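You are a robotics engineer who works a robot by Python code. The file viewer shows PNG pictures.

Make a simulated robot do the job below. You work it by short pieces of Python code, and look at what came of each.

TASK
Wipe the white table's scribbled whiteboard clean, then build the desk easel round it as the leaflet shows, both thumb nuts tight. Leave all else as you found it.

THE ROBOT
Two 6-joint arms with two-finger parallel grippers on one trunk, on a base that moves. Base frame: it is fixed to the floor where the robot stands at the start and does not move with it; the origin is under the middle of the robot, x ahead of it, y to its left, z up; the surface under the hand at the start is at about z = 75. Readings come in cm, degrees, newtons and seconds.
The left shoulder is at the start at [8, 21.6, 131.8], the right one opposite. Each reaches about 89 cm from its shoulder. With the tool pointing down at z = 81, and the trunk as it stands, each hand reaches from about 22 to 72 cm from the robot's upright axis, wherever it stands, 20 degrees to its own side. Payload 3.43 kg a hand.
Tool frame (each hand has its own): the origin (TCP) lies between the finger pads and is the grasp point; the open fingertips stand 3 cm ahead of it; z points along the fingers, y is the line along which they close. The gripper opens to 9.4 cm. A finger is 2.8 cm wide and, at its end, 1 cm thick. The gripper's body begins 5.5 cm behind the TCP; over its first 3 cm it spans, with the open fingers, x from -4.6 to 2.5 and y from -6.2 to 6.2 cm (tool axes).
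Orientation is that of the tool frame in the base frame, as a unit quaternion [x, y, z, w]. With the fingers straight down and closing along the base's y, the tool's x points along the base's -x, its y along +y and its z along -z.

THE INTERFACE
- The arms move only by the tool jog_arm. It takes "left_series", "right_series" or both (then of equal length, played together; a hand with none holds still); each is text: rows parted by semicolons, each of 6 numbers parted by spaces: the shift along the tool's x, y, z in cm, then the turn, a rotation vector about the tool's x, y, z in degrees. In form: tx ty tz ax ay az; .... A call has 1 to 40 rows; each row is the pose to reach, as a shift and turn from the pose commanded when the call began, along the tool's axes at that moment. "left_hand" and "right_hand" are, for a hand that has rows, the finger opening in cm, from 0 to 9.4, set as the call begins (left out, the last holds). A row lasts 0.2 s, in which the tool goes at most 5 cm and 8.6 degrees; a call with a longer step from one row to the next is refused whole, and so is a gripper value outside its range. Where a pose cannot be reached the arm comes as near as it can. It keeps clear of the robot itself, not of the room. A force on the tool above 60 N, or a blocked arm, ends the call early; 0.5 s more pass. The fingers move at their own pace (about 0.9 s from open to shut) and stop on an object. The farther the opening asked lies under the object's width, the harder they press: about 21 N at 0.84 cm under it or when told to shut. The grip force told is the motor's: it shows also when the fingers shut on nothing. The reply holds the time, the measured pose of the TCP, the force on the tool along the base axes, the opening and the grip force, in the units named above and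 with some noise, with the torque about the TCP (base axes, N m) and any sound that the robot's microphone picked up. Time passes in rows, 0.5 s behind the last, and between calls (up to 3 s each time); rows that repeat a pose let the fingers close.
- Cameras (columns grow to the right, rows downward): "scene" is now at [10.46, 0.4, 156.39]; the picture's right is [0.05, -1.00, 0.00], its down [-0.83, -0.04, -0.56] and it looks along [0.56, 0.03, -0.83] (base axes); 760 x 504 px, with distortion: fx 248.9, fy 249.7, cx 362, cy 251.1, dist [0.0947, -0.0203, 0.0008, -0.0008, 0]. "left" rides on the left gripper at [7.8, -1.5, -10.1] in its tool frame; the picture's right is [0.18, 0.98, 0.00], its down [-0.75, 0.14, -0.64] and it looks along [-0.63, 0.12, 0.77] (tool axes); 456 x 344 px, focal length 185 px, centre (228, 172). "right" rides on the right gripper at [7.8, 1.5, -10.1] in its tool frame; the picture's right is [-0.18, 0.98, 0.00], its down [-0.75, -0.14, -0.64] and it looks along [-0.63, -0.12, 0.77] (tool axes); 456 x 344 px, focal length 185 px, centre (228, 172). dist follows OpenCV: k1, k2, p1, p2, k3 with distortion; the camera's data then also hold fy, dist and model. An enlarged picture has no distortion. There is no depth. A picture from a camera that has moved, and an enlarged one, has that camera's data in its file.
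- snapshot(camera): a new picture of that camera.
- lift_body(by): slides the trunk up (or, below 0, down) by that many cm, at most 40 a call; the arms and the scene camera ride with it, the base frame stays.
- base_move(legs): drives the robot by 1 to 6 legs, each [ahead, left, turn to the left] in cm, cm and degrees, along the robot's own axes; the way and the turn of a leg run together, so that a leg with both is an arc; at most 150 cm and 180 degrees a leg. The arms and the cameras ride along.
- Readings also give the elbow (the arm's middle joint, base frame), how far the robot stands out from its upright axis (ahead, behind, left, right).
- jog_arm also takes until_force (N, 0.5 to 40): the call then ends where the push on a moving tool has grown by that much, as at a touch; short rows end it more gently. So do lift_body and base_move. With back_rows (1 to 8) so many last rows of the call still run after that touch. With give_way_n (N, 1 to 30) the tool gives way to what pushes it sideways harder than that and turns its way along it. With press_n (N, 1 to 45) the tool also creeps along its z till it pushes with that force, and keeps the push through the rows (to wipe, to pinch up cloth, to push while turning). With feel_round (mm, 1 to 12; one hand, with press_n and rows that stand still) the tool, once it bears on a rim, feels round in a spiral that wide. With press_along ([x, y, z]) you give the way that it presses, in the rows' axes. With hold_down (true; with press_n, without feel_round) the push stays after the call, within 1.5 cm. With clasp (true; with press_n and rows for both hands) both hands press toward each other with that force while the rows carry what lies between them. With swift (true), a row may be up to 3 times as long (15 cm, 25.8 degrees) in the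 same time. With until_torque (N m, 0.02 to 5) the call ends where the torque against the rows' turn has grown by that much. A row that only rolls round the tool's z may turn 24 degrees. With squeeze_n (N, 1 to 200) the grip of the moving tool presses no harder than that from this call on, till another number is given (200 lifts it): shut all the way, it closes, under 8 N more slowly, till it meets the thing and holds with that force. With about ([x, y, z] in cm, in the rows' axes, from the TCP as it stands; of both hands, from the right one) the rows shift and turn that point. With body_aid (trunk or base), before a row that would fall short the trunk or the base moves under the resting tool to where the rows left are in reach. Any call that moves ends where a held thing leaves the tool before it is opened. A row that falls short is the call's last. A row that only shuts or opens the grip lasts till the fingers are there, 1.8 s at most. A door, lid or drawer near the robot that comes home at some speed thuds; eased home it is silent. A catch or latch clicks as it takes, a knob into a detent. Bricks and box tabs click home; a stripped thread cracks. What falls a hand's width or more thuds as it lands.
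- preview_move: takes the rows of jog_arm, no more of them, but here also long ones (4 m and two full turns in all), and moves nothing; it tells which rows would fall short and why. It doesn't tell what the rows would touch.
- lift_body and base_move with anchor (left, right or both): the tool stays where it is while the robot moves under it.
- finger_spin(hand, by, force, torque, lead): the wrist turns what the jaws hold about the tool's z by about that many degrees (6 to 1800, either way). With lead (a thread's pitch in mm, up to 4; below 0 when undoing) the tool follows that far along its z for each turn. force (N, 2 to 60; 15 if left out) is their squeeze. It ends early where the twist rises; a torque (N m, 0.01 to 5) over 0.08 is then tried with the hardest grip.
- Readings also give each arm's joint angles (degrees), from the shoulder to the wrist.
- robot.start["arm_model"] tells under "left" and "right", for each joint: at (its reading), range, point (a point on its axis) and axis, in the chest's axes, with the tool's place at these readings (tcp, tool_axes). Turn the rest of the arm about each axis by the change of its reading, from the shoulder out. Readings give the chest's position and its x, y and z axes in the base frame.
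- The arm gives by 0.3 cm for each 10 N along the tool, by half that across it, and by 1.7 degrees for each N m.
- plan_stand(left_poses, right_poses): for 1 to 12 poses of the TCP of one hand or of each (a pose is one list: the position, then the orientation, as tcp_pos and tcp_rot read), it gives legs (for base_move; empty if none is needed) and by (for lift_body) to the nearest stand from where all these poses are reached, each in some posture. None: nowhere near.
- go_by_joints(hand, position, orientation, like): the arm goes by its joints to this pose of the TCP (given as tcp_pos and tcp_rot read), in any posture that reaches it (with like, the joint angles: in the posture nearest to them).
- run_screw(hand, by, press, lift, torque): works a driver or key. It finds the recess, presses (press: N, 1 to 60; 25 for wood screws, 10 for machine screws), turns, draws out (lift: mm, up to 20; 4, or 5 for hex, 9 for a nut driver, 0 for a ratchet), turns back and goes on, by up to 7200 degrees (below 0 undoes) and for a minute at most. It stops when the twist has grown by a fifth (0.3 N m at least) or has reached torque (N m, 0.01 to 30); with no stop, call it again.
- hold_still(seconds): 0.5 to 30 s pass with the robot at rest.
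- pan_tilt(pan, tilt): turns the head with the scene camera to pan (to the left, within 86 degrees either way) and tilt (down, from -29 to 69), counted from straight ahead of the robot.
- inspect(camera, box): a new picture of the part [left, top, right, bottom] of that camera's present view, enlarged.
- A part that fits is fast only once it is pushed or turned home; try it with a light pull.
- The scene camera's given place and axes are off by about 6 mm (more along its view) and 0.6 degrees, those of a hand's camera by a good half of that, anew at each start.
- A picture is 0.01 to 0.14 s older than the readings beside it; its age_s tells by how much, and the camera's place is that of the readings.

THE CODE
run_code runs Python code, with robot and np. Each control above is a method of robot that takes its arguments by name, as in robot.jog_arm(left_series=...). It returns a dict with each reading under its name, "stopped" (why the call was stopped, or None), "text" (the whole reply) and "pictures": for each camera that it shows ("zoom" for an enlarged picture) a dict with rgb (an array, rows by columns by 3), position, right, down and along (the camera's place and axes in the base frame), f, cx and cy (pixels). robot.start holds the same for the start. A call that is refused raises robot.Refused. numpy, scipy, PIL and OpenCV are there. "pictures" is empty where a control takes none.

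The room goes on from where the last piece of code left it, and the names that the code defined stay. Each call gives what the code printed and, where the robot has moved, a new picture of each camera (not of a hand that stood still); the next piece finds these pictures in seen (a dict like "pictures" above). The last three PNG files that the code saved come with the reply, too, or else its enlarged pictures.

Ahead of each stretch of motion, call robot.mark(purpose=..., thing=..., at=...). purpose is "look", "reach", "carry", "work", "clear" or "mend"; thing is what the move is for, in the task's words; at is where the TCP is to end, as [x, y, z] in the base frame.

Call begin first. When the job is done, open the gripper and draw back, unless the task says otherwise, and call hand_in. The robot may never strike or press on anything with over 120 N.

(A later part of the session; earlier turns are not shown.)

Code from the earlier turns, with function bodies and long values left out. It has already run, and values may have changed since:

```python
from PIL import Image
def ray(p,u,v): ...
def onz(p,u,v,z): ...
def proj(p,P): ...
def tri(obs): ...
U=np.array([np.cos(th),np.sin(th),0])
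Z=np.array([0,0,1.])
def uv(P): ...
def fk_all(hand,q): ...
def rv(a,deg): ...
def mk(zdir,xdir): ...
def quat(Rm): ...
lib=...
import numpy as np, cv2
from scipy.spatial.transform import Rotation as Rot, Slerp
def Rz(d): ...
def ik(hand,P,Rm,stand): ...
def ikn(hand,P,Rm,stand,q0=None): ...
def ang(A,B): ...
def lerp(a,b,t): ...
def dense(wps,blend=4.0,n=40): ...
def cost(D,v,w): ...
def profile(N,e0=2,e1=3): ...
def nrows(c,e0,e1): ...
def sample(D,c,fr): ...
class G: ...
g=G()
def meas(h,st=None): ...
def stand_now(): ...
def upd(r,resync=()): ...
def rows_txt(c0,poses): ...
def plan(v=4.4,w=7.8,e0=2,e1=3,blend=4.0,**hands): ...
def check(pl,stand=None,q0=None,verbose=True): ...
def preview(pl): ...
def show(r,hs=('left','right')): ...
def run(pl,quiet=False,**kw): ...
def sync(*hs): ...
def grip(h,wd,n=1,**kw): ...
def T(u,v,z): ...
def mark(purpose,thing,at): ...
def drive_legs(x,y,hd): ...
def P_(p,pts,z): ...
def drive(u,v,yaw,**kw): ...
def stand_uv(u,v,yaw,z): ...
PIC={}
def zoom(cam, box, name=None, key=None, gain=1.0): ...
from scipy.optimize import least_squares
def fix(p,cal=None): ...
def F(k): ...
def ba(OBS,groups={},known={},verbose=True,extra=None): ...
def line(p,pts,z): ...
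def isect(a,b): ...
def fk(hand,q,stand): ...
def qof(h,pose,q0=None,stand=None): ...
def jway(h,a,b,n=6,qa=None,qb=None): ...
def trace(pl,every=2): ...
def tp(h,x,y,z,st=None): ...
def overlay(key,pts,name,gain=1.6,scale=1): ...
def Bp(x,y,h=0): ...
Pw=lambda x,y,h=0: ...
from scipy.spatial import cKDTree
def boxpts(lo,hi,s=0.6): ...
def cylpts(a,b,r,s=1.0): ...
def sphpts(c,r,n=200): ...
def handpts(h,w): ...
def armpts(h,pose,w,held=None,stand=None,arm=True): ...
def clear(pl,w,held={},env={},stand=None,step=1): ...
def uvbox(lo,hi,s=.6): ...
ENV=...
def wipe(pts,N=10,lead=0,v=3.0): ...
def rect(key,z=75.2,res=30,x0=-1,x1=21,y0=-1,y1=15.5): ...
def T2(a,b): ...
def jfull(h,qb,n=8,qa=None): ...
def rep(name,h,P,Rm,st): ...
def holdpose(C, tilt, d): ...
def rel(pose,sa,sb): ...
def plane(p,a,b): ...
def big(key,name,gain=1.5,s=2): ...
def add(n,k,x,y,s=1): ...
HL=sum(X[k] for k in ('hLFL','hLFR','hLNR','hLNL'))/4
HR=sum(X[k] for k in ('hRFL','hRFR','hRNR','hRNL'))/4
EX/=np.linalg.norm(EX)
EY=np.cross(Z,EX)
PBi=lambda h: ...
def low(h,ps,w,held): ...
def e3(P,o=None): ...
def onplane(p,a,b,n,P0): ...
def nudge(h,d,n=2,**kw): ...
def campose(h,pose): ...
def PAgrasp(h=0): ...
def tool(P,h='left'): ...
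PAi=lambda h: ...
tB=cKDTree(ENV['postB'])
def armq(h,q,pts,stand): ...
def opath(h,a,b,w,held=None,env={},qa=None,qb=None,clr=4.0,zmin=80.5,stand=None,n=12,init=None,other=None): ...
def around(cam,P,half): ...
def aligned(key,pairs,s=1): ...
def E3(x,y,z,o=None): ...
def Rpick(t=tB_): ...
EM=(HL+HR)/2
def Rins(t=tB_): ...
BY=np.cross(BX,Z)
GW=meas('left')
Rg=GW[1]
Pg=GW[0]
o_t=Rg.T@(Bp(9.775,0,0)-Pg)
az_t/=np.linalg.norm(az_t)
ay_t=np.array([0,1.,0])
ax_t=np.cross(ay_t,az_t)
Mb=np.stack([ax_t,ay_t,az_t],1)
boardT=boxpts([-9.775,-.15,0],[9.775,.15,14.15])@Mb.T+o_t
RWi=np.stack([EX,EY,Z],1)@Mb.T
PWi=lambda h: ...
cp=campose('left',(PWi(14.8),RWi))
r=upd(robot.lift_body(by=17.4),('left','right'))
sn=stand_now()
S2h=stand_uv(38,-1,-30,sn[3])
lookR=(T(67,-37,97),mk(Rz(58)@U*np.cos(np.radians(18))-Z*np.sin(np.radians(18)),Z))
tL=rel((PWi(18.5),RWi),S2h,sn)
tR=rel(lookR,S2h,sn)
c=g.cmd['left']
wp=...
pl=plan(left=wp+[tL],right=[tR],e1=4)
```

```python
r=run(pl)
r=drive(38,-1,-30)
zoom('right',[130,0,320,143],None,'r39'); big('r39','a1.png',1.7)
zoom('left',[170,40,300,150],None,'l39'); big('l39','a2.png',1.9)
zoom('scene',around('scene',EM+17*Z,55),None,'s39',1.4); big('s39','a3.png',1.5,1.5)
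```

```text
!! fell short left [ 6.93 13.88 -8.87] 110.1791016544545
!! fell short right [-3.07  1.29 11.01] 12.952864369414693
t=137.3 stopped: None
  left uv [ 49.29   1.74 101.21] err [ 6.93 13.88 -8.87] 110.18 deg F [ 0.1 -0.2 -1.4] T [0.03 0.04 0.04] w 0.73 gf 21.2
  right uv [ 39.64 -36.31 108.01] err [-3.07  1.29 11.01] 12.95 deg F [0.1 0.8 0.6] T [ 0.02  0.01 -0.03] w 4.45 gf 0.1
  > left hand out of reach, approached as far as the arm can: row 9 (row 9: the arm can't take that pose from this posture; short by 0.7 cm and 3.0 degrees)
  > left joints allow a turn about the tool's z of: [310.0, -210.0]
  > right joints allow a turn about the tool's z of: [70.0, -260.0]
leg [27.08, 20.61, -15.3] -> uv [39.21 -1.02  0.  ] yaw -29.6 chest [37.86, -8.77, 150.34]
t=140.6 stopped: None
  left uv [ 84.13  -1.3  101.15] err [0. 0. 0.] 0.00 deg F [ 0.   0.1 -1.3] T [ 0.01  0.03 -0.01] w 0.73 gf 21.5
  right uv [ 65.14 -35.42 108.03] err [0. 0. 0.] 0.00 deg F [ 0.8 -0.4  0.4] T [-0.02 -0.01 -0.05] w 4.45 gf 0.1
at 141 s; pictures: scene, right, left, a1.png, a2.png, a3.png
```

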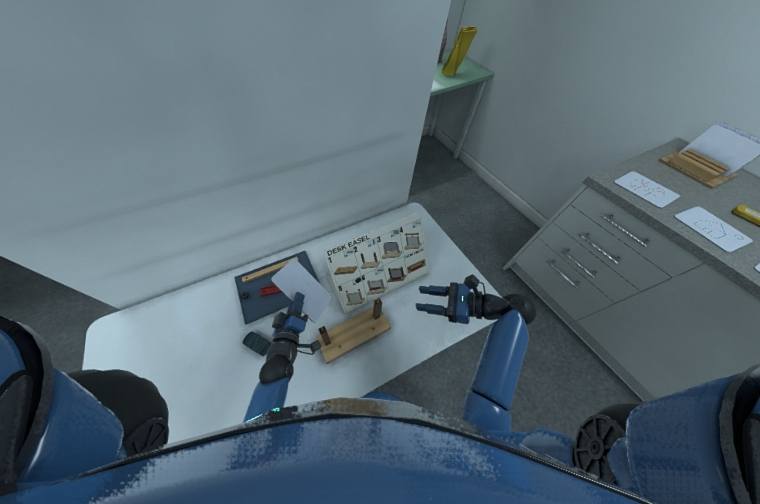

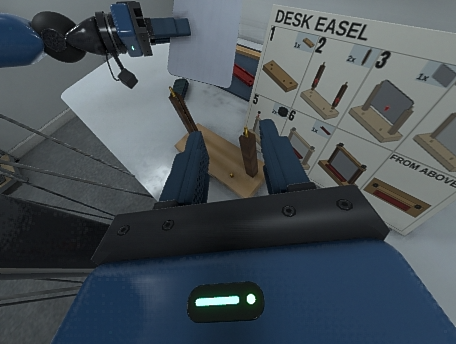

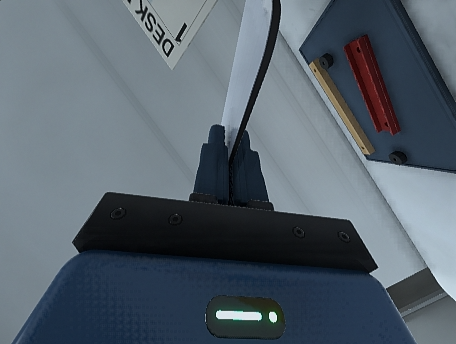

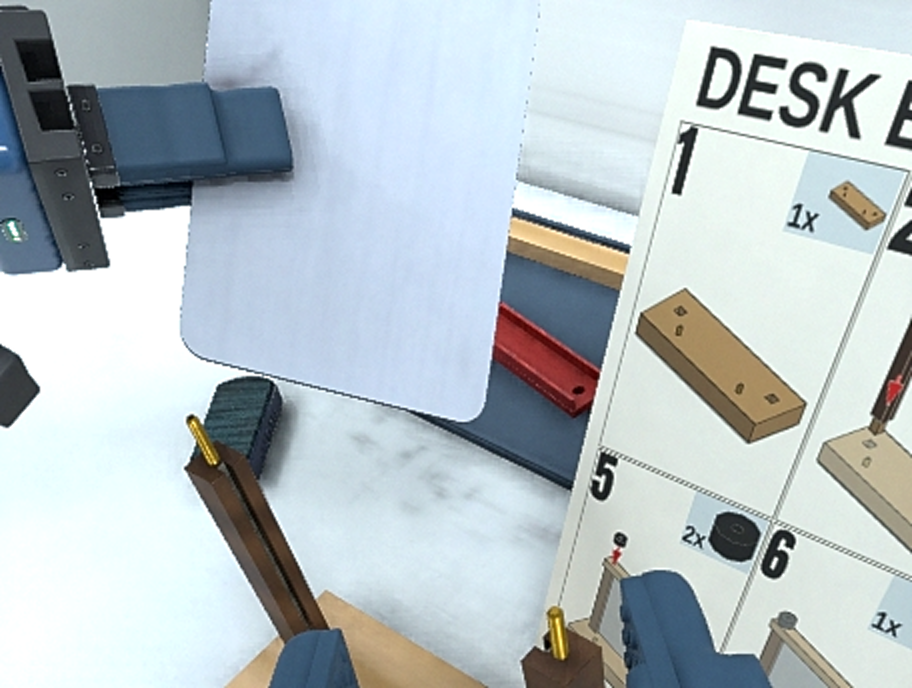

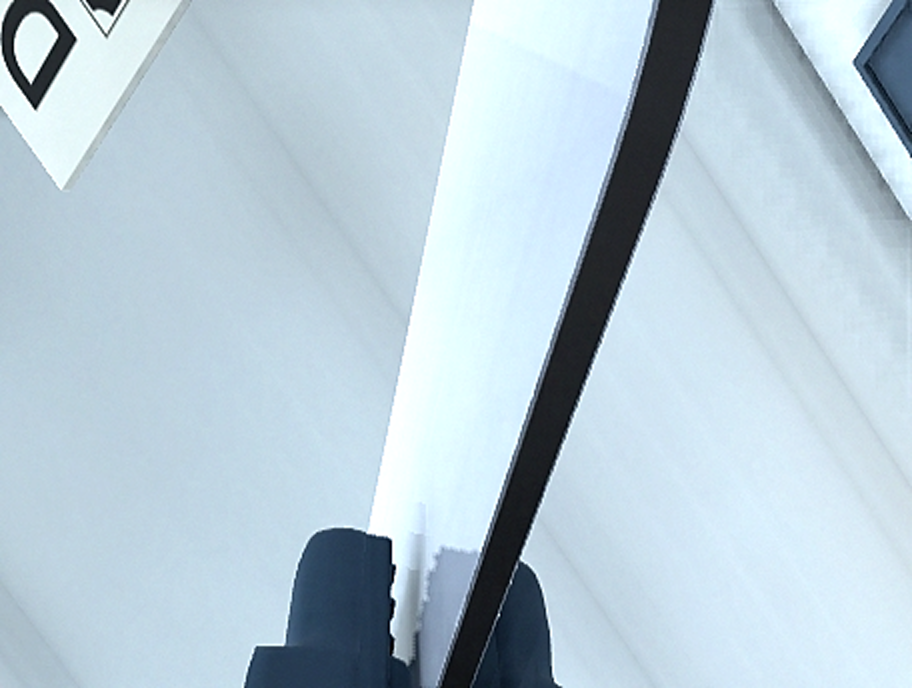

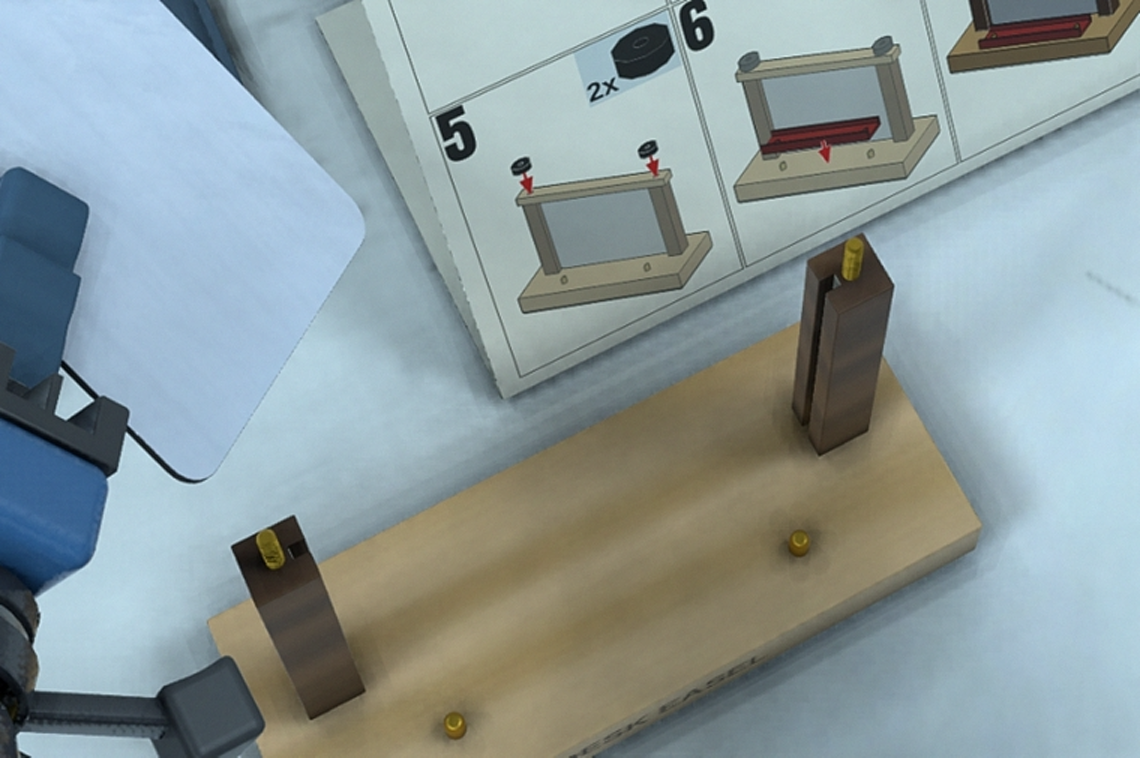

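```python
lib=lib.replace("print('!! fell short',h,m[0]-g.cmd[h][0],ang(m[1],g.cmd[h][1]))","short=True")
lib=lib.replace("N=len(next(iter(pl.values()))); i=0\n    while i<N:","N=len(next(iter(pl.values()))); i=0; short=False\n    while i<N:")
lib=lib.replace("        i+=n\n        if r['stopped']: break","        i+=n\n        if short or 'out of reach' in r['text']:\n            show(r,list(pl)); sync(*pl); raise RuntimeError('fell short')\n        if r['stopped']: break")
src=lib[lib.index('def run('):lib.index('def sync(')]; exec(src); open('lib.py','w').write(lib)
print(g.st['left_joint angles'],g.st['right_joint angles'],stand_now())
sn=stand_now()
clear({'left':[g.cmd['left']]},{'left':0.7,'right':4.4},{'left':boardT},ENV)
# how near did it pass during the drive?
s0=(3.31,-10.82,-26.1,sn[3]); a0=np.radians(-15.3)
for t in np.linspace(0.5,1,11):
    A=np.array([[np.sin(a0*t),-(1-np.cos(a0*t))],[1-np.cos(a0*t),np.sin(a0*t)]])/a0; d=Rz(-26.1)[:2,:2]@(A@[27.08,20.61])*1.025
    st=(s0[0]+d[0],s0[1]+d[1],-26.1-15.1*t,sn[3]); P=armpts('left',rel(g.cmd['left'],sn,st),0.7,boardT,st)
    print(round(t,2),round(float(tB.query(P)[0].min()),1),end='; ')
p=F('s39'); print('\npins',[e3(onz(p,a/1.5,b/1.5,HL[2]+1)) for a,b in [(455,720),(799,539)]])
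print('stud tips',e3(tri([(p,266/1.5,535/1.5),(F('r39'),192/2,418/2)])[0]),e3(tri([(p,856/1.5,243/1.5),(F('r39'),555/2,611/2)])[0]))
```

```text
[1.0, -35.2, 0.0, 109.4, 18.4, 1.1, 28.2] [26.9, -8.0, 0.0, 107.7, 69.7, -105.4, 95.0] (37.86, -8.77, np.float64(-41.20101704433039), 150.34)
clearance {'left z': (90.06, 0), 'left leaflet': (5.47, 0), 'left postB': (2.24, 0)}
0.5 0.1; 0.55 0.1; 0.6 0.2; 0.65 0.1; 0.7 0.1; 0.75 0.1; 0.8 0.1; 0.85 0.1; 0.9 0.1; 0.95 1.2; 1.0 2.4; 
pins [array([ 3.45, -3.61,  1.  ]), array([17.33, -3.61,  1.  ])]
stud tips [ 0.03  0.13 16.67] [20.81  0.08 16.77]
at 141 s; pictures: none, as the robot has not moved
```

```python
cur=g.cmd['left']
bw=boardT@cur[1].T+cur[0]; print('board lowest',uv(bw[bw[:,2].argmin()]))
camc=cur[0]+cur[1]@np.array([8.7,-1.7,-11.2]); print('camera centre',uv(camc))
for t in np.linspace(0.3,1,15):
    A=np.array([[np.sin(a0*t),-(1-np.cos(a0*t))],[1-np.cos(a0*t),np.sin(a0*t)]])/a0; d=Rz(-26.1)[:2,:2]@(A@[27.08,20.61])*1.025
    st=(s0[0]+d[0],s0[1]+d[1],-26.1-15.1*t,sn[3]); q=rel(cur,sn,st)
    Pb=boardT@q[1].T+q[0]; Ph=handpts('left',0.7)@q[1].T+q[0]; db=tB.query(Pb)[0]; dh=tB.query(Ph)[0]
    print(round(t,2),'board',round(float(db.min()),1),uv(Pb[db.argmin()]),'hand',round(float(dh.min()),1))
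print(st, sn)
a=PIC['l38']; b=zoom('left',[170,0,330,210],None,'l40'); Image.fromarray(np.hstack([a['rgb'],b['rgb']])).resize((1824,688)).save('a1.png')
print(g.log[-1]['text'])
```

```text
board lowest [ 85.71 -12.65  90.06]
camera centre [69.98 -2.17 99.42]
0.3 board 4.1 [72.34 -2.9  97.23] hand 14.6
0.35 board 2.8 [73.22 -3.69 96.6 ] hand 13.1
0.4 board 1.5 [74.09 -4.49 95.96] hand 11.7
0.45 board 0.3 [74.93 -5.29 95.33] hand 10.2
0.5 board 0.1 [75.77 -5.5  95.29] hand 8.9
0.55 board 0.1 [75.38 -5.12 95.29] hand 7.6
0.6 board 0.2 [75.8  -5.58 94.93] hand 6.6
0.65 board 0.1 [75.37 -5.57 95.35] hand 5.9
0.7 board 0.1 [75.38 -5.66 95.27] hand 5.6
0.75 board 0.1 [75.86 -5.27 95.3 ] hand 5.8
0.8 board 0.1 [75.43 -5.55 94.91] hand 6.4
0.85 board 0.1 [75.45 -5.57 94.84] hand 7.0
0.9 board 0.1 [75.54 -4.99 95.36] hand 7.7
0.95 board 1.2 [76.42 -4.74 96.12] hand 6.2
1.0 board 2.4 [77.36 -4.29 96.68] hand 4.9
(np.float64(38.02231128068376), np.float64(-8.68232414679752), np.float64(-41.2), 150.34) (37.86, -8.77, np.float64(-41.20101704433039), 150.34)
time: 140.6
left_tcp_pos: [82.18, -18.05, 101.15]
left_tcp_rot: [-0.046, 0.791, -0.417, 0.445]
left_ft_force: [0.0, 0.1, -1.3]
left_torque: [0.01, 0.03, -0.01]
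left_width: 0.73
left_grip_force: 21.5
left_joint angles: [1.0, -35.2, 0.0, 109.4, 18.4, 1.1, 28.2]
left_elbow: [44.39, 14.05, 118.59]
right_tcp_pos: [56.77, -47.7, 108.03]
right_tcp_rot: [0.793, 0.244, 0.532, -0.17]
right_ft_force: [0.8, -0.4, 0.4]
right_torque: [-0.02, -0.01, -0.05]
right_width: 4.45
right_grip_force: 0.1
right_joint angles: [26.9, -8.0, 0.0, 107.7, 69.7, -105.4, 95.0]
right_elbow: [28.99, -29.03, 113.96]
trunk travel left (down, up): [-83.6, 0.4]
robot x, y, heading: [38.22, -8.82, -41.1]
stands out: [44.0, 37.1, 37.7, 41.0]
chest position: [37.86, -8.77, 150.34]
chest axes: [[0.7524, -0.6587, -0.0009], [0.6587, 0.7524, -0.0006], [0.0011, -0.0002, 1.0]]
head pan, tilt: [3.0, 55.9]
at 141 s; pictures: a1.png
```

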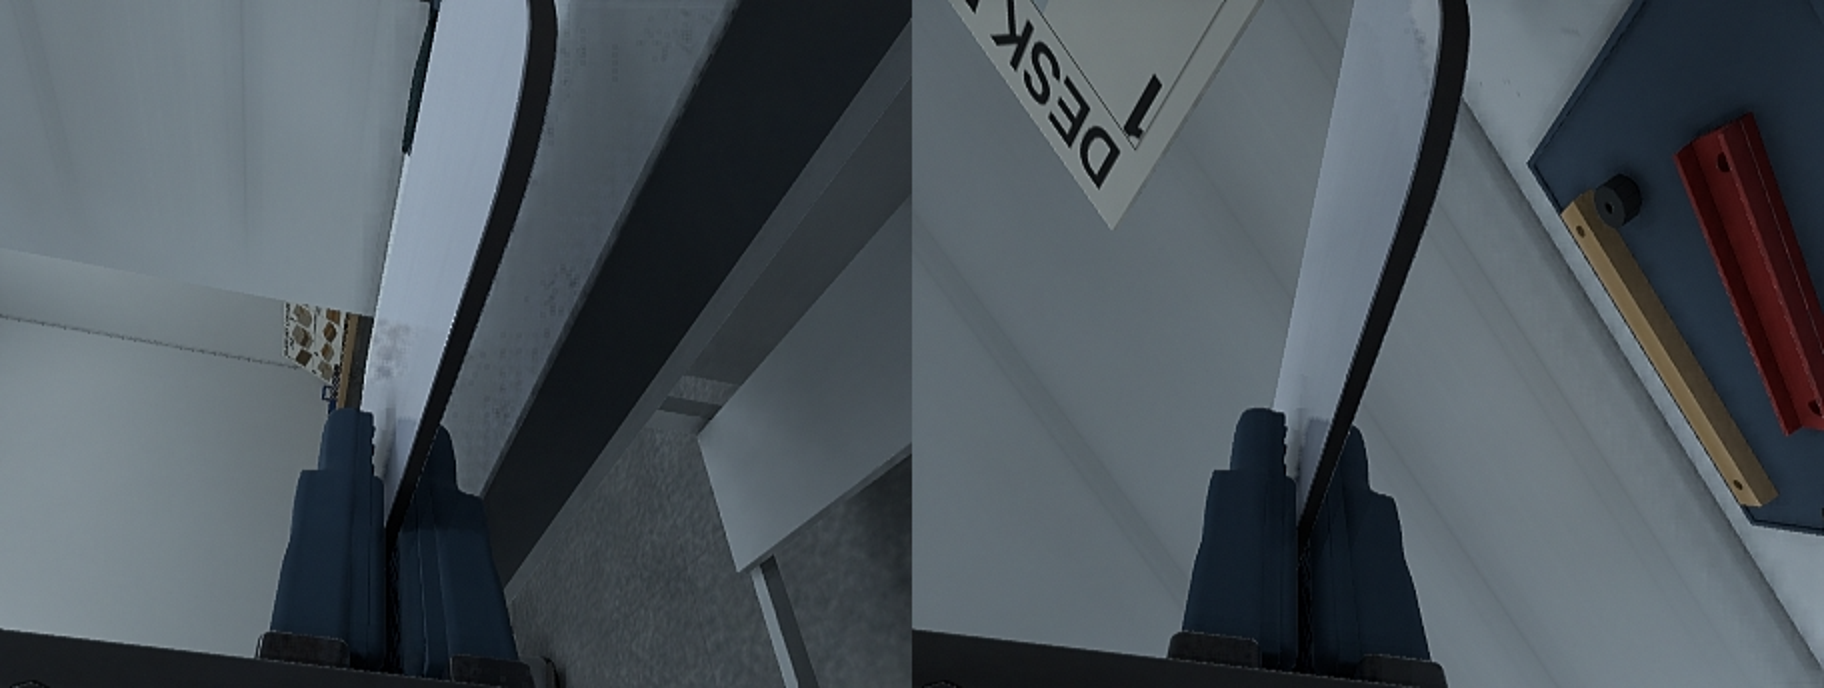

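```python
qa=np.array(g.st['left_joint angles']); tgt=(PWi(18.5),RWi); qb=qof('left',tgt,np.array([-17,-5,0,129,14,-109,-36.])); print(qb)
OB={k:ENV[k] for k in ('postA','postB','leaflet')}
def linq(qa,qb,n=10): return [fk('left',qa+(qb-qa)*t,sn) for t in np.linspace(0,1,n+1)]
trees={k:cKDTree(v) for k,v in OB.items()}
def prof(ps,w,held,h='left'): 
    for k,t in trees.items(): print('  ',k,[round(float(t.query(armpts(h,q,w,held))[0].min()),1) for q in ps])
prof(linq(qa,qb),0.7,boardT)
for qm in ([1,-30,0,128,18,-26,22],[3,-32,0,132,18,-28,22],[0,-28,0,132,18,-32,18]):
    qm=np.array(qm,float); ps=linq(qa,qm,5); print(qm,[uv(p[0]).round(0).tolist() for p in ps]); prof(ps,0.7,boardT)
```

```text
[ -18.57   -5.06    0.    130.39   14.04 -109.02  -34.42]
   postA [15.1, 13.1, 11.5, 10.5, 10.1, 9.5, 8.3, 6.7, 5.0, 2.9, 1.5]
   postB [2.3, 2.1, 2.6, 3.4, 4.1, 4.6, 4.8, 4.4, 3.3, 2.2, 1.5]
   leaflet [5.5, 3.0, 0.2, 0.2, 0.2, 1.7, 4.3, 7.2, 10.4, 13.7, 17.1]
[  1. -30.   0. 128.  18. -26.  22.] [[84.0, -1.0, 101.0], [85.0, -3.0, 103.0], [86.0, -4.0, 105.0], [87.0, -5.0, 108.0], [87.0, -6.0, 110.0], [87.0, -6.0, 112.0]]
   postA [15.1, 14.6, 14.2, 14.2, 14.5, 15.1]
   postB [2.3, 4.1, 6.2, 8.3, 10.4, 12.3]
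   leaflet [5.5, 4.7, 4.0, 3.3, 3.7, 5.0]
[  3. -32.   0. 132.  18. -28.  22.] [[84.0, -1.0, 101.0], [85.0, -2.0, 104.0], [86.0, -3.0, 106.0], [86.0, -4.0, 109.0], [87.0, -4.0, 111.0], [87.0, -5.0, 114.0]]
   postA [15.1, 14.8, 14.7, 15.0, 15.7, 16.5]
   postB [2.3, 4.3, 6.6, 8.9, 11.1, 13.2]
   leaflet [5.5, 5.0, 4.6, 4.5, 5.3, 6.8]
[  0. -28.   0. 132.  18. -32.  18.] [[84.0, -1.0, 101.0], [85.0, -3.0, 104.0], [86.0, -4.0, 106.0], [87.0, -6.0, 109.0], [87.0, -7.0, 112.0], [87.0, -8.0, 115.0]]
   postA [15.1, 14.4, 14.2, 14.4, 15.0, 15.6]
   postB [2.3, 4.6, 7.3, 9.6, 12.1, 14.7]
   leaflet [5.5, 4.4, 3.4, 3.3, 5.1, 7.3]
at 141 s; pictures: none, as the robot has not moved
```

```python
qm=np.array([3,-32,0,132,18.4,-28,28.2]); pm=fk('left',qm,sn)
print(np.linalg.norm(fk('left',qa,sn)[0]-g.cmd['left'][0]),ang(fk('left',qa,sn)[1],g.cmd['left'][1]))
wp=opath('left',pm,tgt,0.7,boardT,OB,qa=qm,qb=qb,clr=5,zmin=82,other=armpts('right',lookR,4.4),init=[0,0,5,0,0,0]+[0]*6)
pl=plan(left=linq(qa,qm,4)[1:]+wp+[tgt],right=[lookR],e0=0,e1=4)
check(pl); trace(pl); prof(pl['left'],0.7,boardT); clear(pl,{'left':0.7,'right':4.4},{'left':boardT},ENV); preview(pl)
q=qa
for ps in pl['left'][:5]: q=qof('left',ps,q); print(q.round(0))
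```

```text
0.042268245727216054 0.0854090371852975
opath cost 74 [ 3. -3.  5.  7.  1. -3.  0. -1.  0. -1.  0. -2.]
left 19 rows; margin 6.0 at row 18; jump 9.8; elbow z min 114.0; end q [ -19.   -5.    0.  130.   14. -109.  -34.]
right 19 rows; margin 9.0 at row 12; jump 2.5; elbow z min 114.0; end q [  24.    5.    0.   71.   66. -106.   69.]
left (85,-3,105) (87,-5,113) (85,-7,113) (83,-9,113) (81,-11,113) (80,-14,113) (78,-15,112) (77,-15,111) (76,-15,110) (76,-15,110)
right (65,-36,107) (65,-36,106) (66,-36,105) (66,-36,103) (66,-36,102) (66,-36,101) (67,-37,100) (67,-37,98) (67,-37,97) (67,-37,97)
   postA [14.4, 14.7, 15.7, 14.4, 13.2, 12.3, 11.8, 11.5, 11.1, 10.4, 9.5, 8.6, 7.5, 6.2, 4.7, 3.3, 2.3, 1.8, 1.5]
   postB [5.7, 9.6, 13.2, 12.7, 11.6, 10.6, 9.8, 9.3, 8.9, 8.5, 8.0, 7.2, 6.2, 5.0, 3.5, 2.4, 1.8, 1.6, 1.5]
   leaflet [4.8, 4.6, 6.6, 6.9, 7.0, 7.2, 7.7, 8.2, 9.0, 10.1, 11.5, 12.6, 13.7, 14.6, 15.5, 16.1, 16.6, 17.0, 17.1]
clearance {'hands': (10.78, 15), 'left z': (93.85, 0), 'left leaflet': (4.56, 1), 'left postB': (1.54, 18), 'left postA': (1.54, 18), 'right z': (94.32, 18)}
every row is in reach
[  2. -34.   0. 116.  18.  -8.  28.]
[  2. -33.   0. 124.  18. -17.  28.]
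[  3. -32.   0. 131.  19. -27.  28.]
[  2. -31.   0. 133.  20. -34.  22.]
[  1. -31.   0. 135.  20. -40.  16.]
at 141 s; pictures: scene
```

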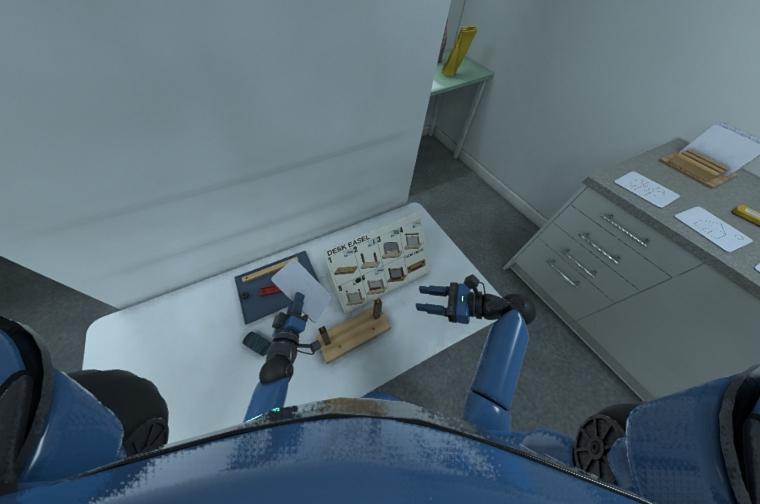

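```python
tgt=(PWi(19.2),RWi)
wp2=[(w_[0]+0.7*Z*(i+1)/len(wp),w_[1],2.0) for i,w_ in enumerate(wp)]
pl=plan(left=linq(qa,qm,4)[1:]+wp2+[tgt],right=[lookR],e0=1,e1=4); check(pl)
mark('carry','whiteboard',tgt[0])
r=run(pl); print(r['left_joint angles'])
zoom('right',[130,0,320,143],None,'r41'); big('r41','a1.png',1.7)
zoom('left',[170,60,300,160],None,'l41'); big('l41','a2.png',1.9)
zoom('scene',around('scene',EM+17*Z,55),None,'s41',1.4); big('s41','a3.png',1.5,1.5)
```

```text
left 19 rows; margin 4.6 at row 18; jump 9.6; elbow z min 114.0; end q [ -19.   -4.    0.  131.   14. -110.  -34.]
right 19 rows; margin 9.0 at row 12; jump 2.6; elbow z min 114.0; end q [  24.    5.    0.   71.   66. -106.   69.]
t=145.1 stopped: None
  left uv [ 75.38 -14.73 110.74] err [-0.17  0.06 -0.04] 0.33 deg F [ 0.   0.1 -0.6] T [ 0.01 -0.01  0.01] w 0.73 gf 20.9
  right uv [ 66.82 -37.13  97.08] err [-0.2  -0.1   0.08] 0.12 deg F [-0.6  0.7  0.2] T [-0.02  0.04  0.01] w 4.45 gf 0.1
  > left joints allow a turn about the tool's z of: [130.0, -200.0]
  > right joints allow a turn about the tool's z of: [100.0, -240.0]
[-18.7, -4.6, 0.0, 131.4, 14.0, -110.1, -34.1]
at 145 s; pictures: scene, right, left, a1.png, a2.png, a3.png
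```

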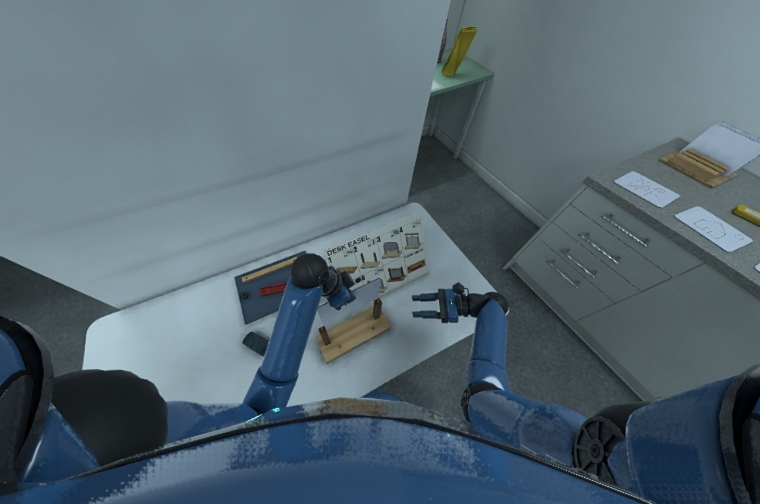

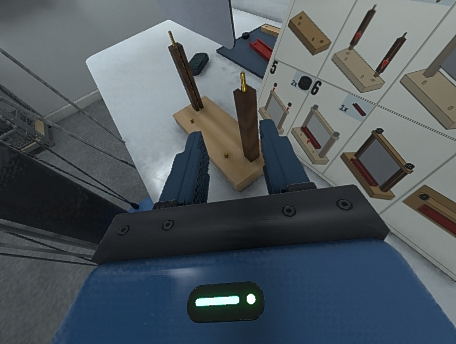

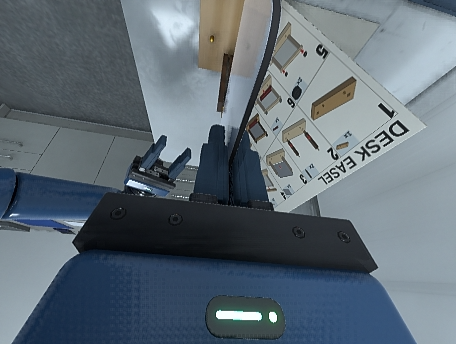

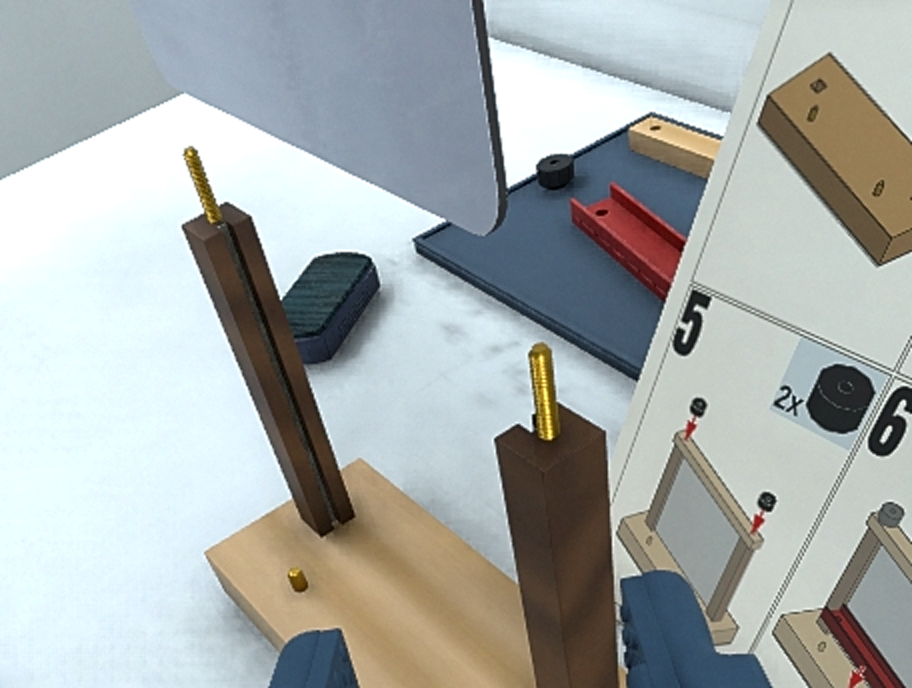

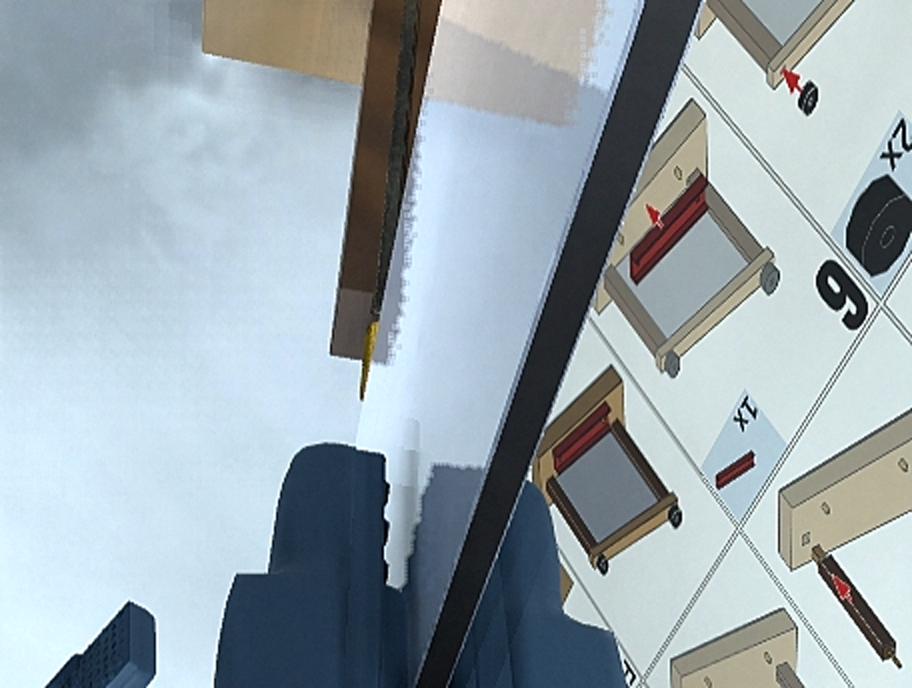

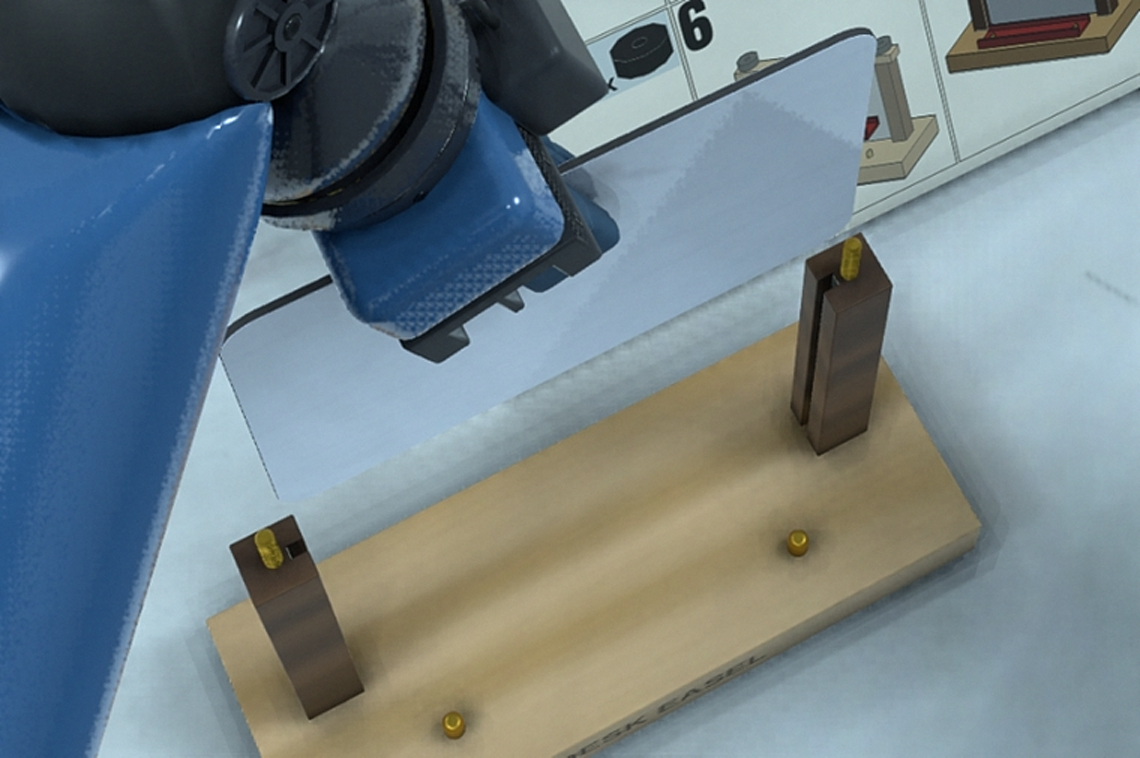

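```python
lib6=r'''
def fitbody(pics,refs,edges,pose0,prior=(1,1,1,3,3,3),verbose=True,points=()):
    """pics: key->scale; refs: (key,(u,v),P); edges: (key,(u,v),A,B) with A,B in the body's axes (EX,EY,Z nominal); pose0=(origin,R)"""
    keys=list(pics); base={k:F(k) for k in keys}
    def cams(x):
        out={}
        for i,k in enumerate(keys):
            d=x[6+6*i:12+6*i]; p=dict(base[k]); Rr=Rot.from_rotvec(np.radians(d[3:])).as_matrix()
            p['position']=p['position']+d[:3]
            for n in ('right','down','along'): p[n]=Rr@p[n]
            out[k]=p
        return out
    Eb=np.stack([EX,EY,Z],1)
    def body(x): return pose0[0]+Eb@x[:3], Eb@Rot.from_rotvec(np.radians(x[3:6])).as_matrix()@Eb.T@pose0[1]
    def res(x,det=False):
        C=cams(x); o,Rb=body(x); r=[]; D=[]
        for k,q,P in refs:
            p=C[k]; e=(proj(p,P)-(np.array(q)+.5)/pics[k]+.5)*np.linalg.norm(P-p['position'])/p['f']; r+=list(e/0.03); D.append(np.linalg.norm(e))
        for k,q,A in points:
            p=C[k]; P=o+Rb@np.array(A); e=(proj(p,P)-(np.array(q)+.5)/pics[k]+.5)*np.linalg.norm(P-p['position'])/p['f']; r+=list(e/0.03); D.append(np.linalg.norm(e))
        for k,q,A,Bq in edges:
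            oo,d=ray(C[k],*((np.array(q)+.5)/pics[k]-.5)); a=o+Rb@np.array(A); t=Rb@(np.array(Bq,float)-A); n=np.cross(d,t); n/=np.linalg.norm(n); e=(a-oo)@n; r.append(e/0.03); D.append(e)
        r+=list(x[:6]/np.array(prior))+list(x[6:]/np.tile([.1,.1,.1,.2,.2,.2],len(keys)))
        return np.array(D) if det else np.array(r)
    s=least_squares(res,np.zeros(6+6*len(keys)),loss='soft_l1',f_scale=2.)
    sd=np.sqrt(np.diag(np.linalg.pinv(s.jac.T@s.jac)))
    if verbose: print('offset',s.x[:6],'+-',sd[:6]); print('res',res(s.x,True))
    return body(s.x),cams(s.x)
'''
open('lib6.py','w').write(lib6); exec(lib6)
Eb=np.stack([EX,EY,Z],1); PH=14.25; w2=1.085
def postc(side,sx,sy,z=PH): return E3(sx*w2,sy*w2,z,HL if side=='L' else HR)
W2=9.76; HB=14.15; t2=0.145
eBot=lambda y=-t2:([-W2,y,0],[W2,y,0]); eTop=lambda y=-t2:([-W2,y,HB],[W2,y,HB]); eL=lambda y=-t2:([-W2,y,0],[-W2,y,HB]); eR=lambda y=-t2:([W2,y,0],[W2,y,HB])
refs=[('r41',(182,225),postc('L',-1,-1)),('r41',(203,243),postc('L',1,-1)),('r41',(250,218),postc('L',1,1)),('r41',(229,202),postc('L',-1,1)),
      ('r41',(495,439),postc('R',-1,-1)),('r41',(546,474),postc('R',1,-1)),('r41',(606,430),postc('R',1,1)),('r41',(326,536),postc('L',1,-1,0)),('r41',(355,516),postc('L',1,1,0)),
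      ('s41',(229,546),postc('L',-1,1-2)),('s41',(293,514),postc('L',1,1)),('s41',(309,719),postc('L',-1,-1,0)),('s41',(364,692),postc('L',1,-1,0)),
      ('s41',(891,285),postc('R',1,-1)),('s41',(806,263),postc('R',-1,1)),('s41',(862,233),postc('R',1,1)),('s41',(819,455),postc('R',-1,-1,0)),('s41',(868,431),postc('R',1,-1,0)),
      ('l41',(338,289),postc('R',-1,-1)),('l41',(331,355),postc('R',1,-1))]
refs[9]=('s41',(229,546),postc('L',-1,1))
edges=[('r41',(200,101))+eBot(),('r41',(440,220))+eBot(),('r41',(134,22))+eL(),('r41',(152,58))+eL(),('r41',(472,5))+eR(),('r41',(497,190))+eR(),('r41',(483,0))+eR(t2),('r41',(506,190))+eR(t2),
       ('s41',(222,358))+eL(),('s41',(275,490))+eL(),('s41',(875,50))+eR(),('s41',(854,205))+eR(),('s41',(255,319))+eTop(),('s41',(840,42))+eTop(),('s41',(250,313))+eTop(t2),('s41',(838,34))+eTop(t2),('s41',(800,252))+eBot(),
       ('l41',(440,0))+eBot(),('l41',(400,190))+eBot(),('l41',(362,405))+eBot()]
(ob,Rb),C=fitbody({'r41':2,'s41':1.5,'l41':2},refs,edges,(EM+19.2*Z,Eb))
print('corners',[e3(ob+Rb@np.array([s_*W2,0,0]),EM) for s_ in (-1,1)])
```

```text
offset [ 0.19 -0.19 -0.2   0.49  0.04  0.14] +- [0.03 0.02 0.04 0.14 0.15 0.1 ]
res [ 0.09  0.08  0.11  0.08  0.02  0.06  0.08  0.18  0.12  0.02  0.02  0.05  0.06  0.09  0.11  0.04  0.07  0.01  0.06  0.06  0.01 -0.02  0.06 -0.06
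 -0.03 -0.   -0.    0.05 -0.01  0.    0.02 -0.02  0.03  0.02 -0.04 -0.03  0.05  0.02 -0.04  0.  ]
corners [array([-9.57, -0.22, 19.01]), array([ 9.95, -0.17, 18.99])]
at 145 s; pictures: none, as the robot has not moved
```

```python
def correct(h,ob,Rb,o_goal,R_goal=None):
    """commanded hand pose that takes the held body from (ob,Rb) to the goal"""
    R_goal=Eb if R_goal is None else R_goal; dR=R_goal@Rb.T; c=g.cmd[h]
    return (o_goal+dR@(meas(h)[0]-ob)+(c[0]-meas(h)[0]),dR@c[1])
t1=correct('left',ob,Rb,EM+17.6*Z); t2_=correct('left',ob,Rb,EM+14.35*Z)
mark('carry','whiteboard',t2_[0])
r=run(plan(left=[t1+(0.5,),t2_],v=1.3,e0=1,e1=2))
def look3(tag,P,cams=('right',),half=38):
    for c_ in cams: zoom(c_,around(c_,P,half if c_!='scene' else 30),None,tag+c_[0])
look3('42L',HL+14.3*Z+1*EX,('right','scene')); look3('42R',HR+14.3*Z-1*EX,('right','scene','left'))
big('42Lr','a1.png',1.9); big('42Rr','a2.png',1.9); big('42Rl','a3.png',2.2)
```

```text
t=146.8 stopped: None
  left uv [ 75.82 -14.43 106.15] err [-0.02  0.13  0.02] 0.17 deg F [-0.2 -0.1 -0.6] T [0.03 0.04 0.03] w 0.73 gf 20.9
  > left joints allow a turn about the tool's z of: [130.0, -210.0]
at 147 s; pictures: scene, left, a1.png, a2.png, a3.png
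```

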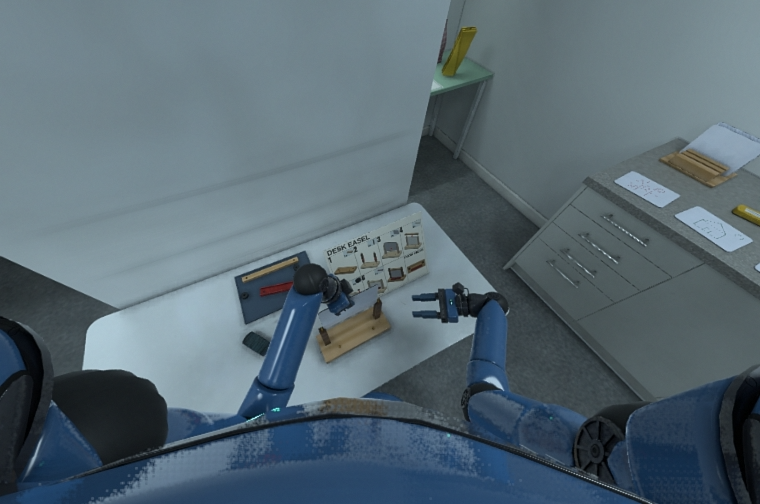

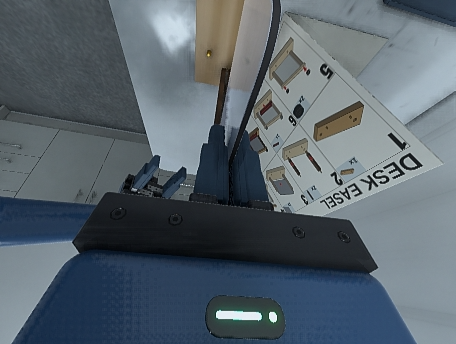

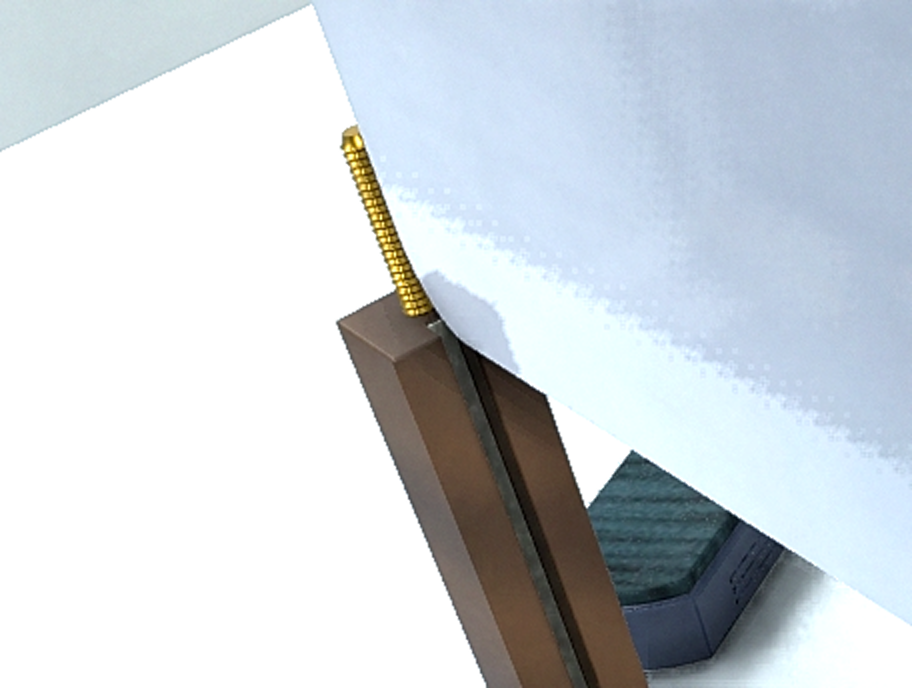

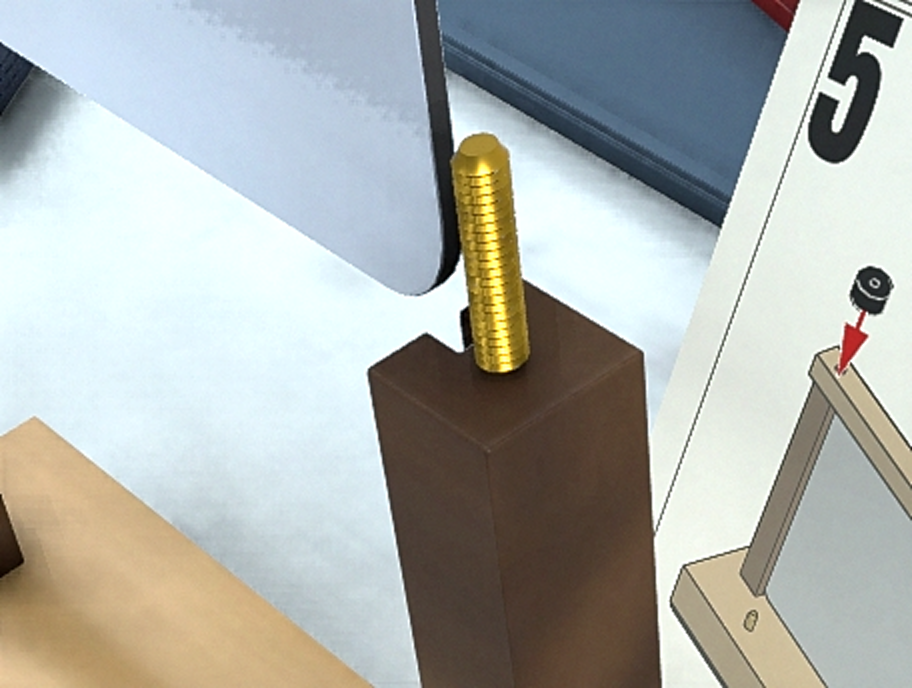

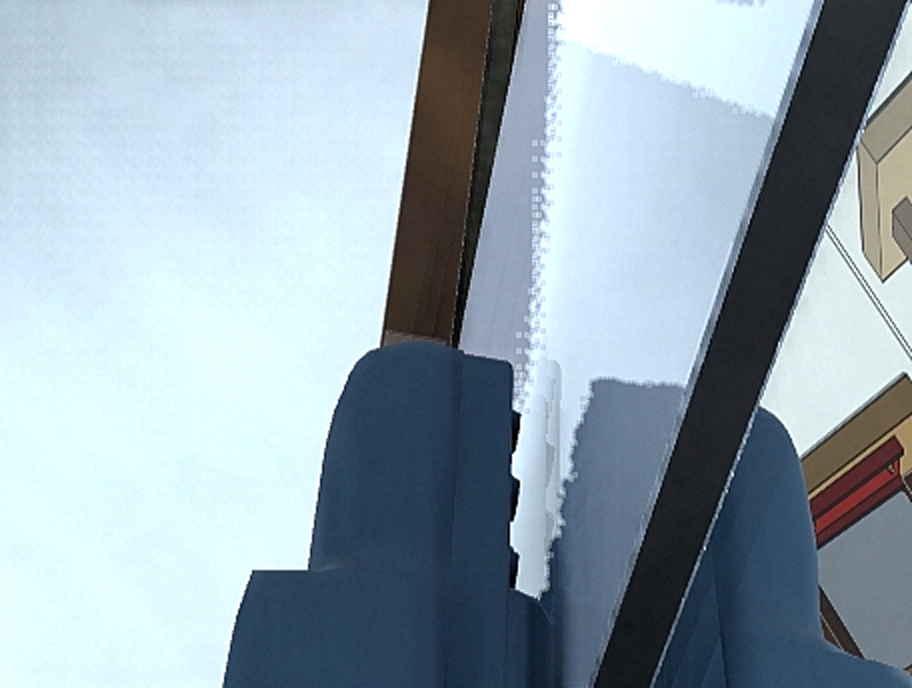

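```python
zoom('scene',around('scene',HL+14.5*Z+1*EX,20),None,'42Ls'); zoom('scene',around('scene',HR+14.5*Z-1*EX,20),None,'42Rs')
big('42Ls','a1.png',1.7,1); big('42Rs','a2.png',1.7,1)
```

```text
at 147 s; pictures: a1.png, a2.png
```

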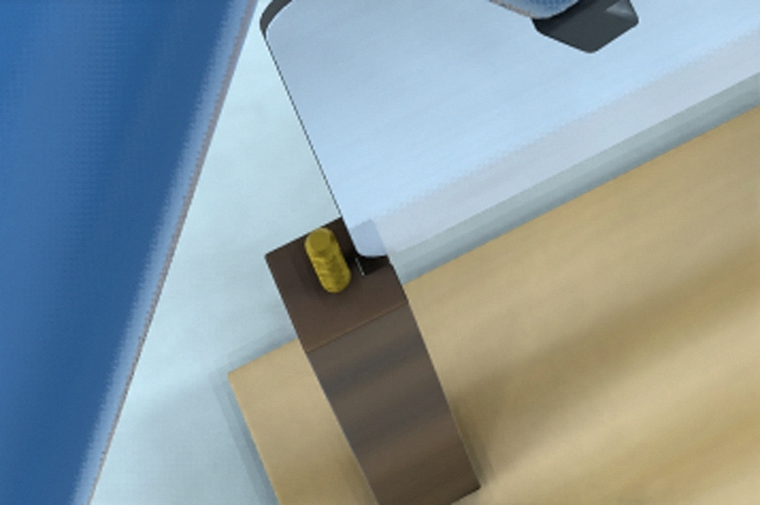

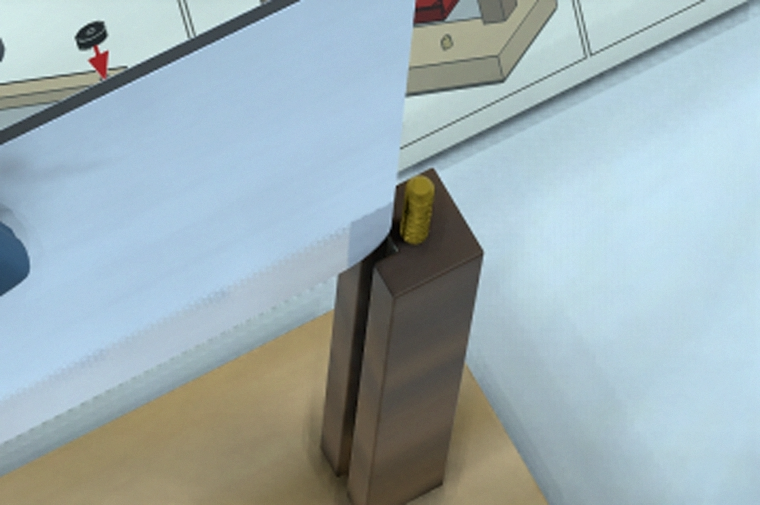

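```python
gl=lambda side,sy: E3(w2 if side=='L' else -w2,sy*0.25,PH,HL if side=='L' else HR)
refs=[('42Lr',(337,324),postc('L',-1,-1)),('42Lr',(395,362),postc('L',1,-1)),('42Lr',(440,338),gl('L',-1)),
      ('42Rr',(367,372),postc('R',-1,-1)),('42Rr',(486,450),postc('R',1,-1)),('42Rr',(644,351),postc('R',1,1)),('42Rr',(425,333),gl('R',-1)),('42Rr',(461,311),gl('R',1)),
      ('42Rl',(384,331),postc('R',-1,-1)),('42Rl',(451,341),gl('R',-1)),
      ('42Ls',(264,256),postc('L',-1,1)),('42Ls',(307,351),postc('L',-1,-1)),('42Ls',(408,305),postc('L',1,-1)),
      ('42Rs',(394,298),postc('R',-1,-1)),('42Rs',(484,252),postc('R',1,-1)),('42Rs',(434,168),postc('R',1,1)),('42Rs',(374,265),gl('R',-1))]
edges=[('42Lr',(313,3))+eL(),('42Lr',(385,190))+eL(),('42Lr',(480,352))+eBot(),('42Lr',(633,451))+eBot(),('42Lr',(912,625))+eBot(),
       ('42Rr',(414,0))+eR(),('42Rr',(437,210))+eR(),('42Rr',(437,0))+eR(t2),('42Rr',(454,150))+eR(t2),('42Rr',(34,65))+eBot(),('42Rr',(390,290))+eBot(),
       ('42Rl',(524,0))+eBot(),('42Rl',(492,175))+eBot(),('42Rl',(459,348))+eBot(),
       ('42Ls',(268,50))+eL(),('42Ls',(345,225))+eL(),('42Ls',(420,246))+eBot(),('42Ls',(758,85))+eBot(),
       ('42Rs',(413,20))+eR(),('42Rs',(395,195))+eR(),('42Rs',(335,277))+eBot(),('42Rs',(0,447))+eBot(),('42Rs',(0,146))+eTop(),('42Rs',(300,0))+eTop()]
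(ob,Rb),C=fitbody({'42Lr':2,'42Rr':2,'42Rl':2,'42Ls':1,'42Rs':1},refs,edges,(EM+14.35*Z,Eb))
print('corners',[e3(ob+Rb@np.array([s_*W2,0,0]),EM) for s_ in (-1,1)])
```

```text
offset [-0.04  0.01 -0.03 -0.51 -0.44 -0.02] +- [0.03 0.02 0.03 0.13 0.17 0.09]
res [ 0.04  0.01  0.04  0.03  0.05  0.02  0.    0.01  0.03  0.02  0.02  0.1   0.01  0.02  0.03  0.02  0.02  0.   -0.02  0.02  0.    0.03 -0.03  0.01
 -0.01  0.   -0.02 -0.   -0.01  0.01  0.01  0.03  0.02  0.01 -0.1  -0.03 -0.   -0.   -0.02 -0.01  0.01]
corners [array([-9.8 ,  0.01, 14.25]), array([ 9.72,  0.01, 14.4 ])]
at 147 s; pictures: none, as the robot has not moved
```

```python
c=g.cmd['left']; z0=meas('left')[0][2]; P0=c[0]+0.03*EX
mark('work','whiteboard',PWi(0))
r=run({'left':[(P0-d*Z,c[1]) for d in (0.15,0.35,0.6,0.9,1.3,1.7,2.1,2.5)]},until_force=3); print('sank',z0-meas('left')[0][2])
look3('43L',HL+14.3*Z+1*EX,('right',)); look3('43R',HR+14.3*Z-1*EX,('right',))
big('43Lr','a1.png',1.9,1.5); big('43Rr','a2.png',1.9,1.5)
```

```text
t=148.9 stopped: None
  left uv [ 75.72 -14.53 103.69] err [-0.14  0.09  0.06] 0.17 deg F [-0.1 -0.5 -1. ] T [ 0.01 -0.02  0.  ] w 0.73 gf 20.9
  > left joints allow a turn about the tool's z of: [130.0, -210.0]
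sank 2.460000000000008
at 149 s; pictures: scene, left, a1.png, a2.png
```

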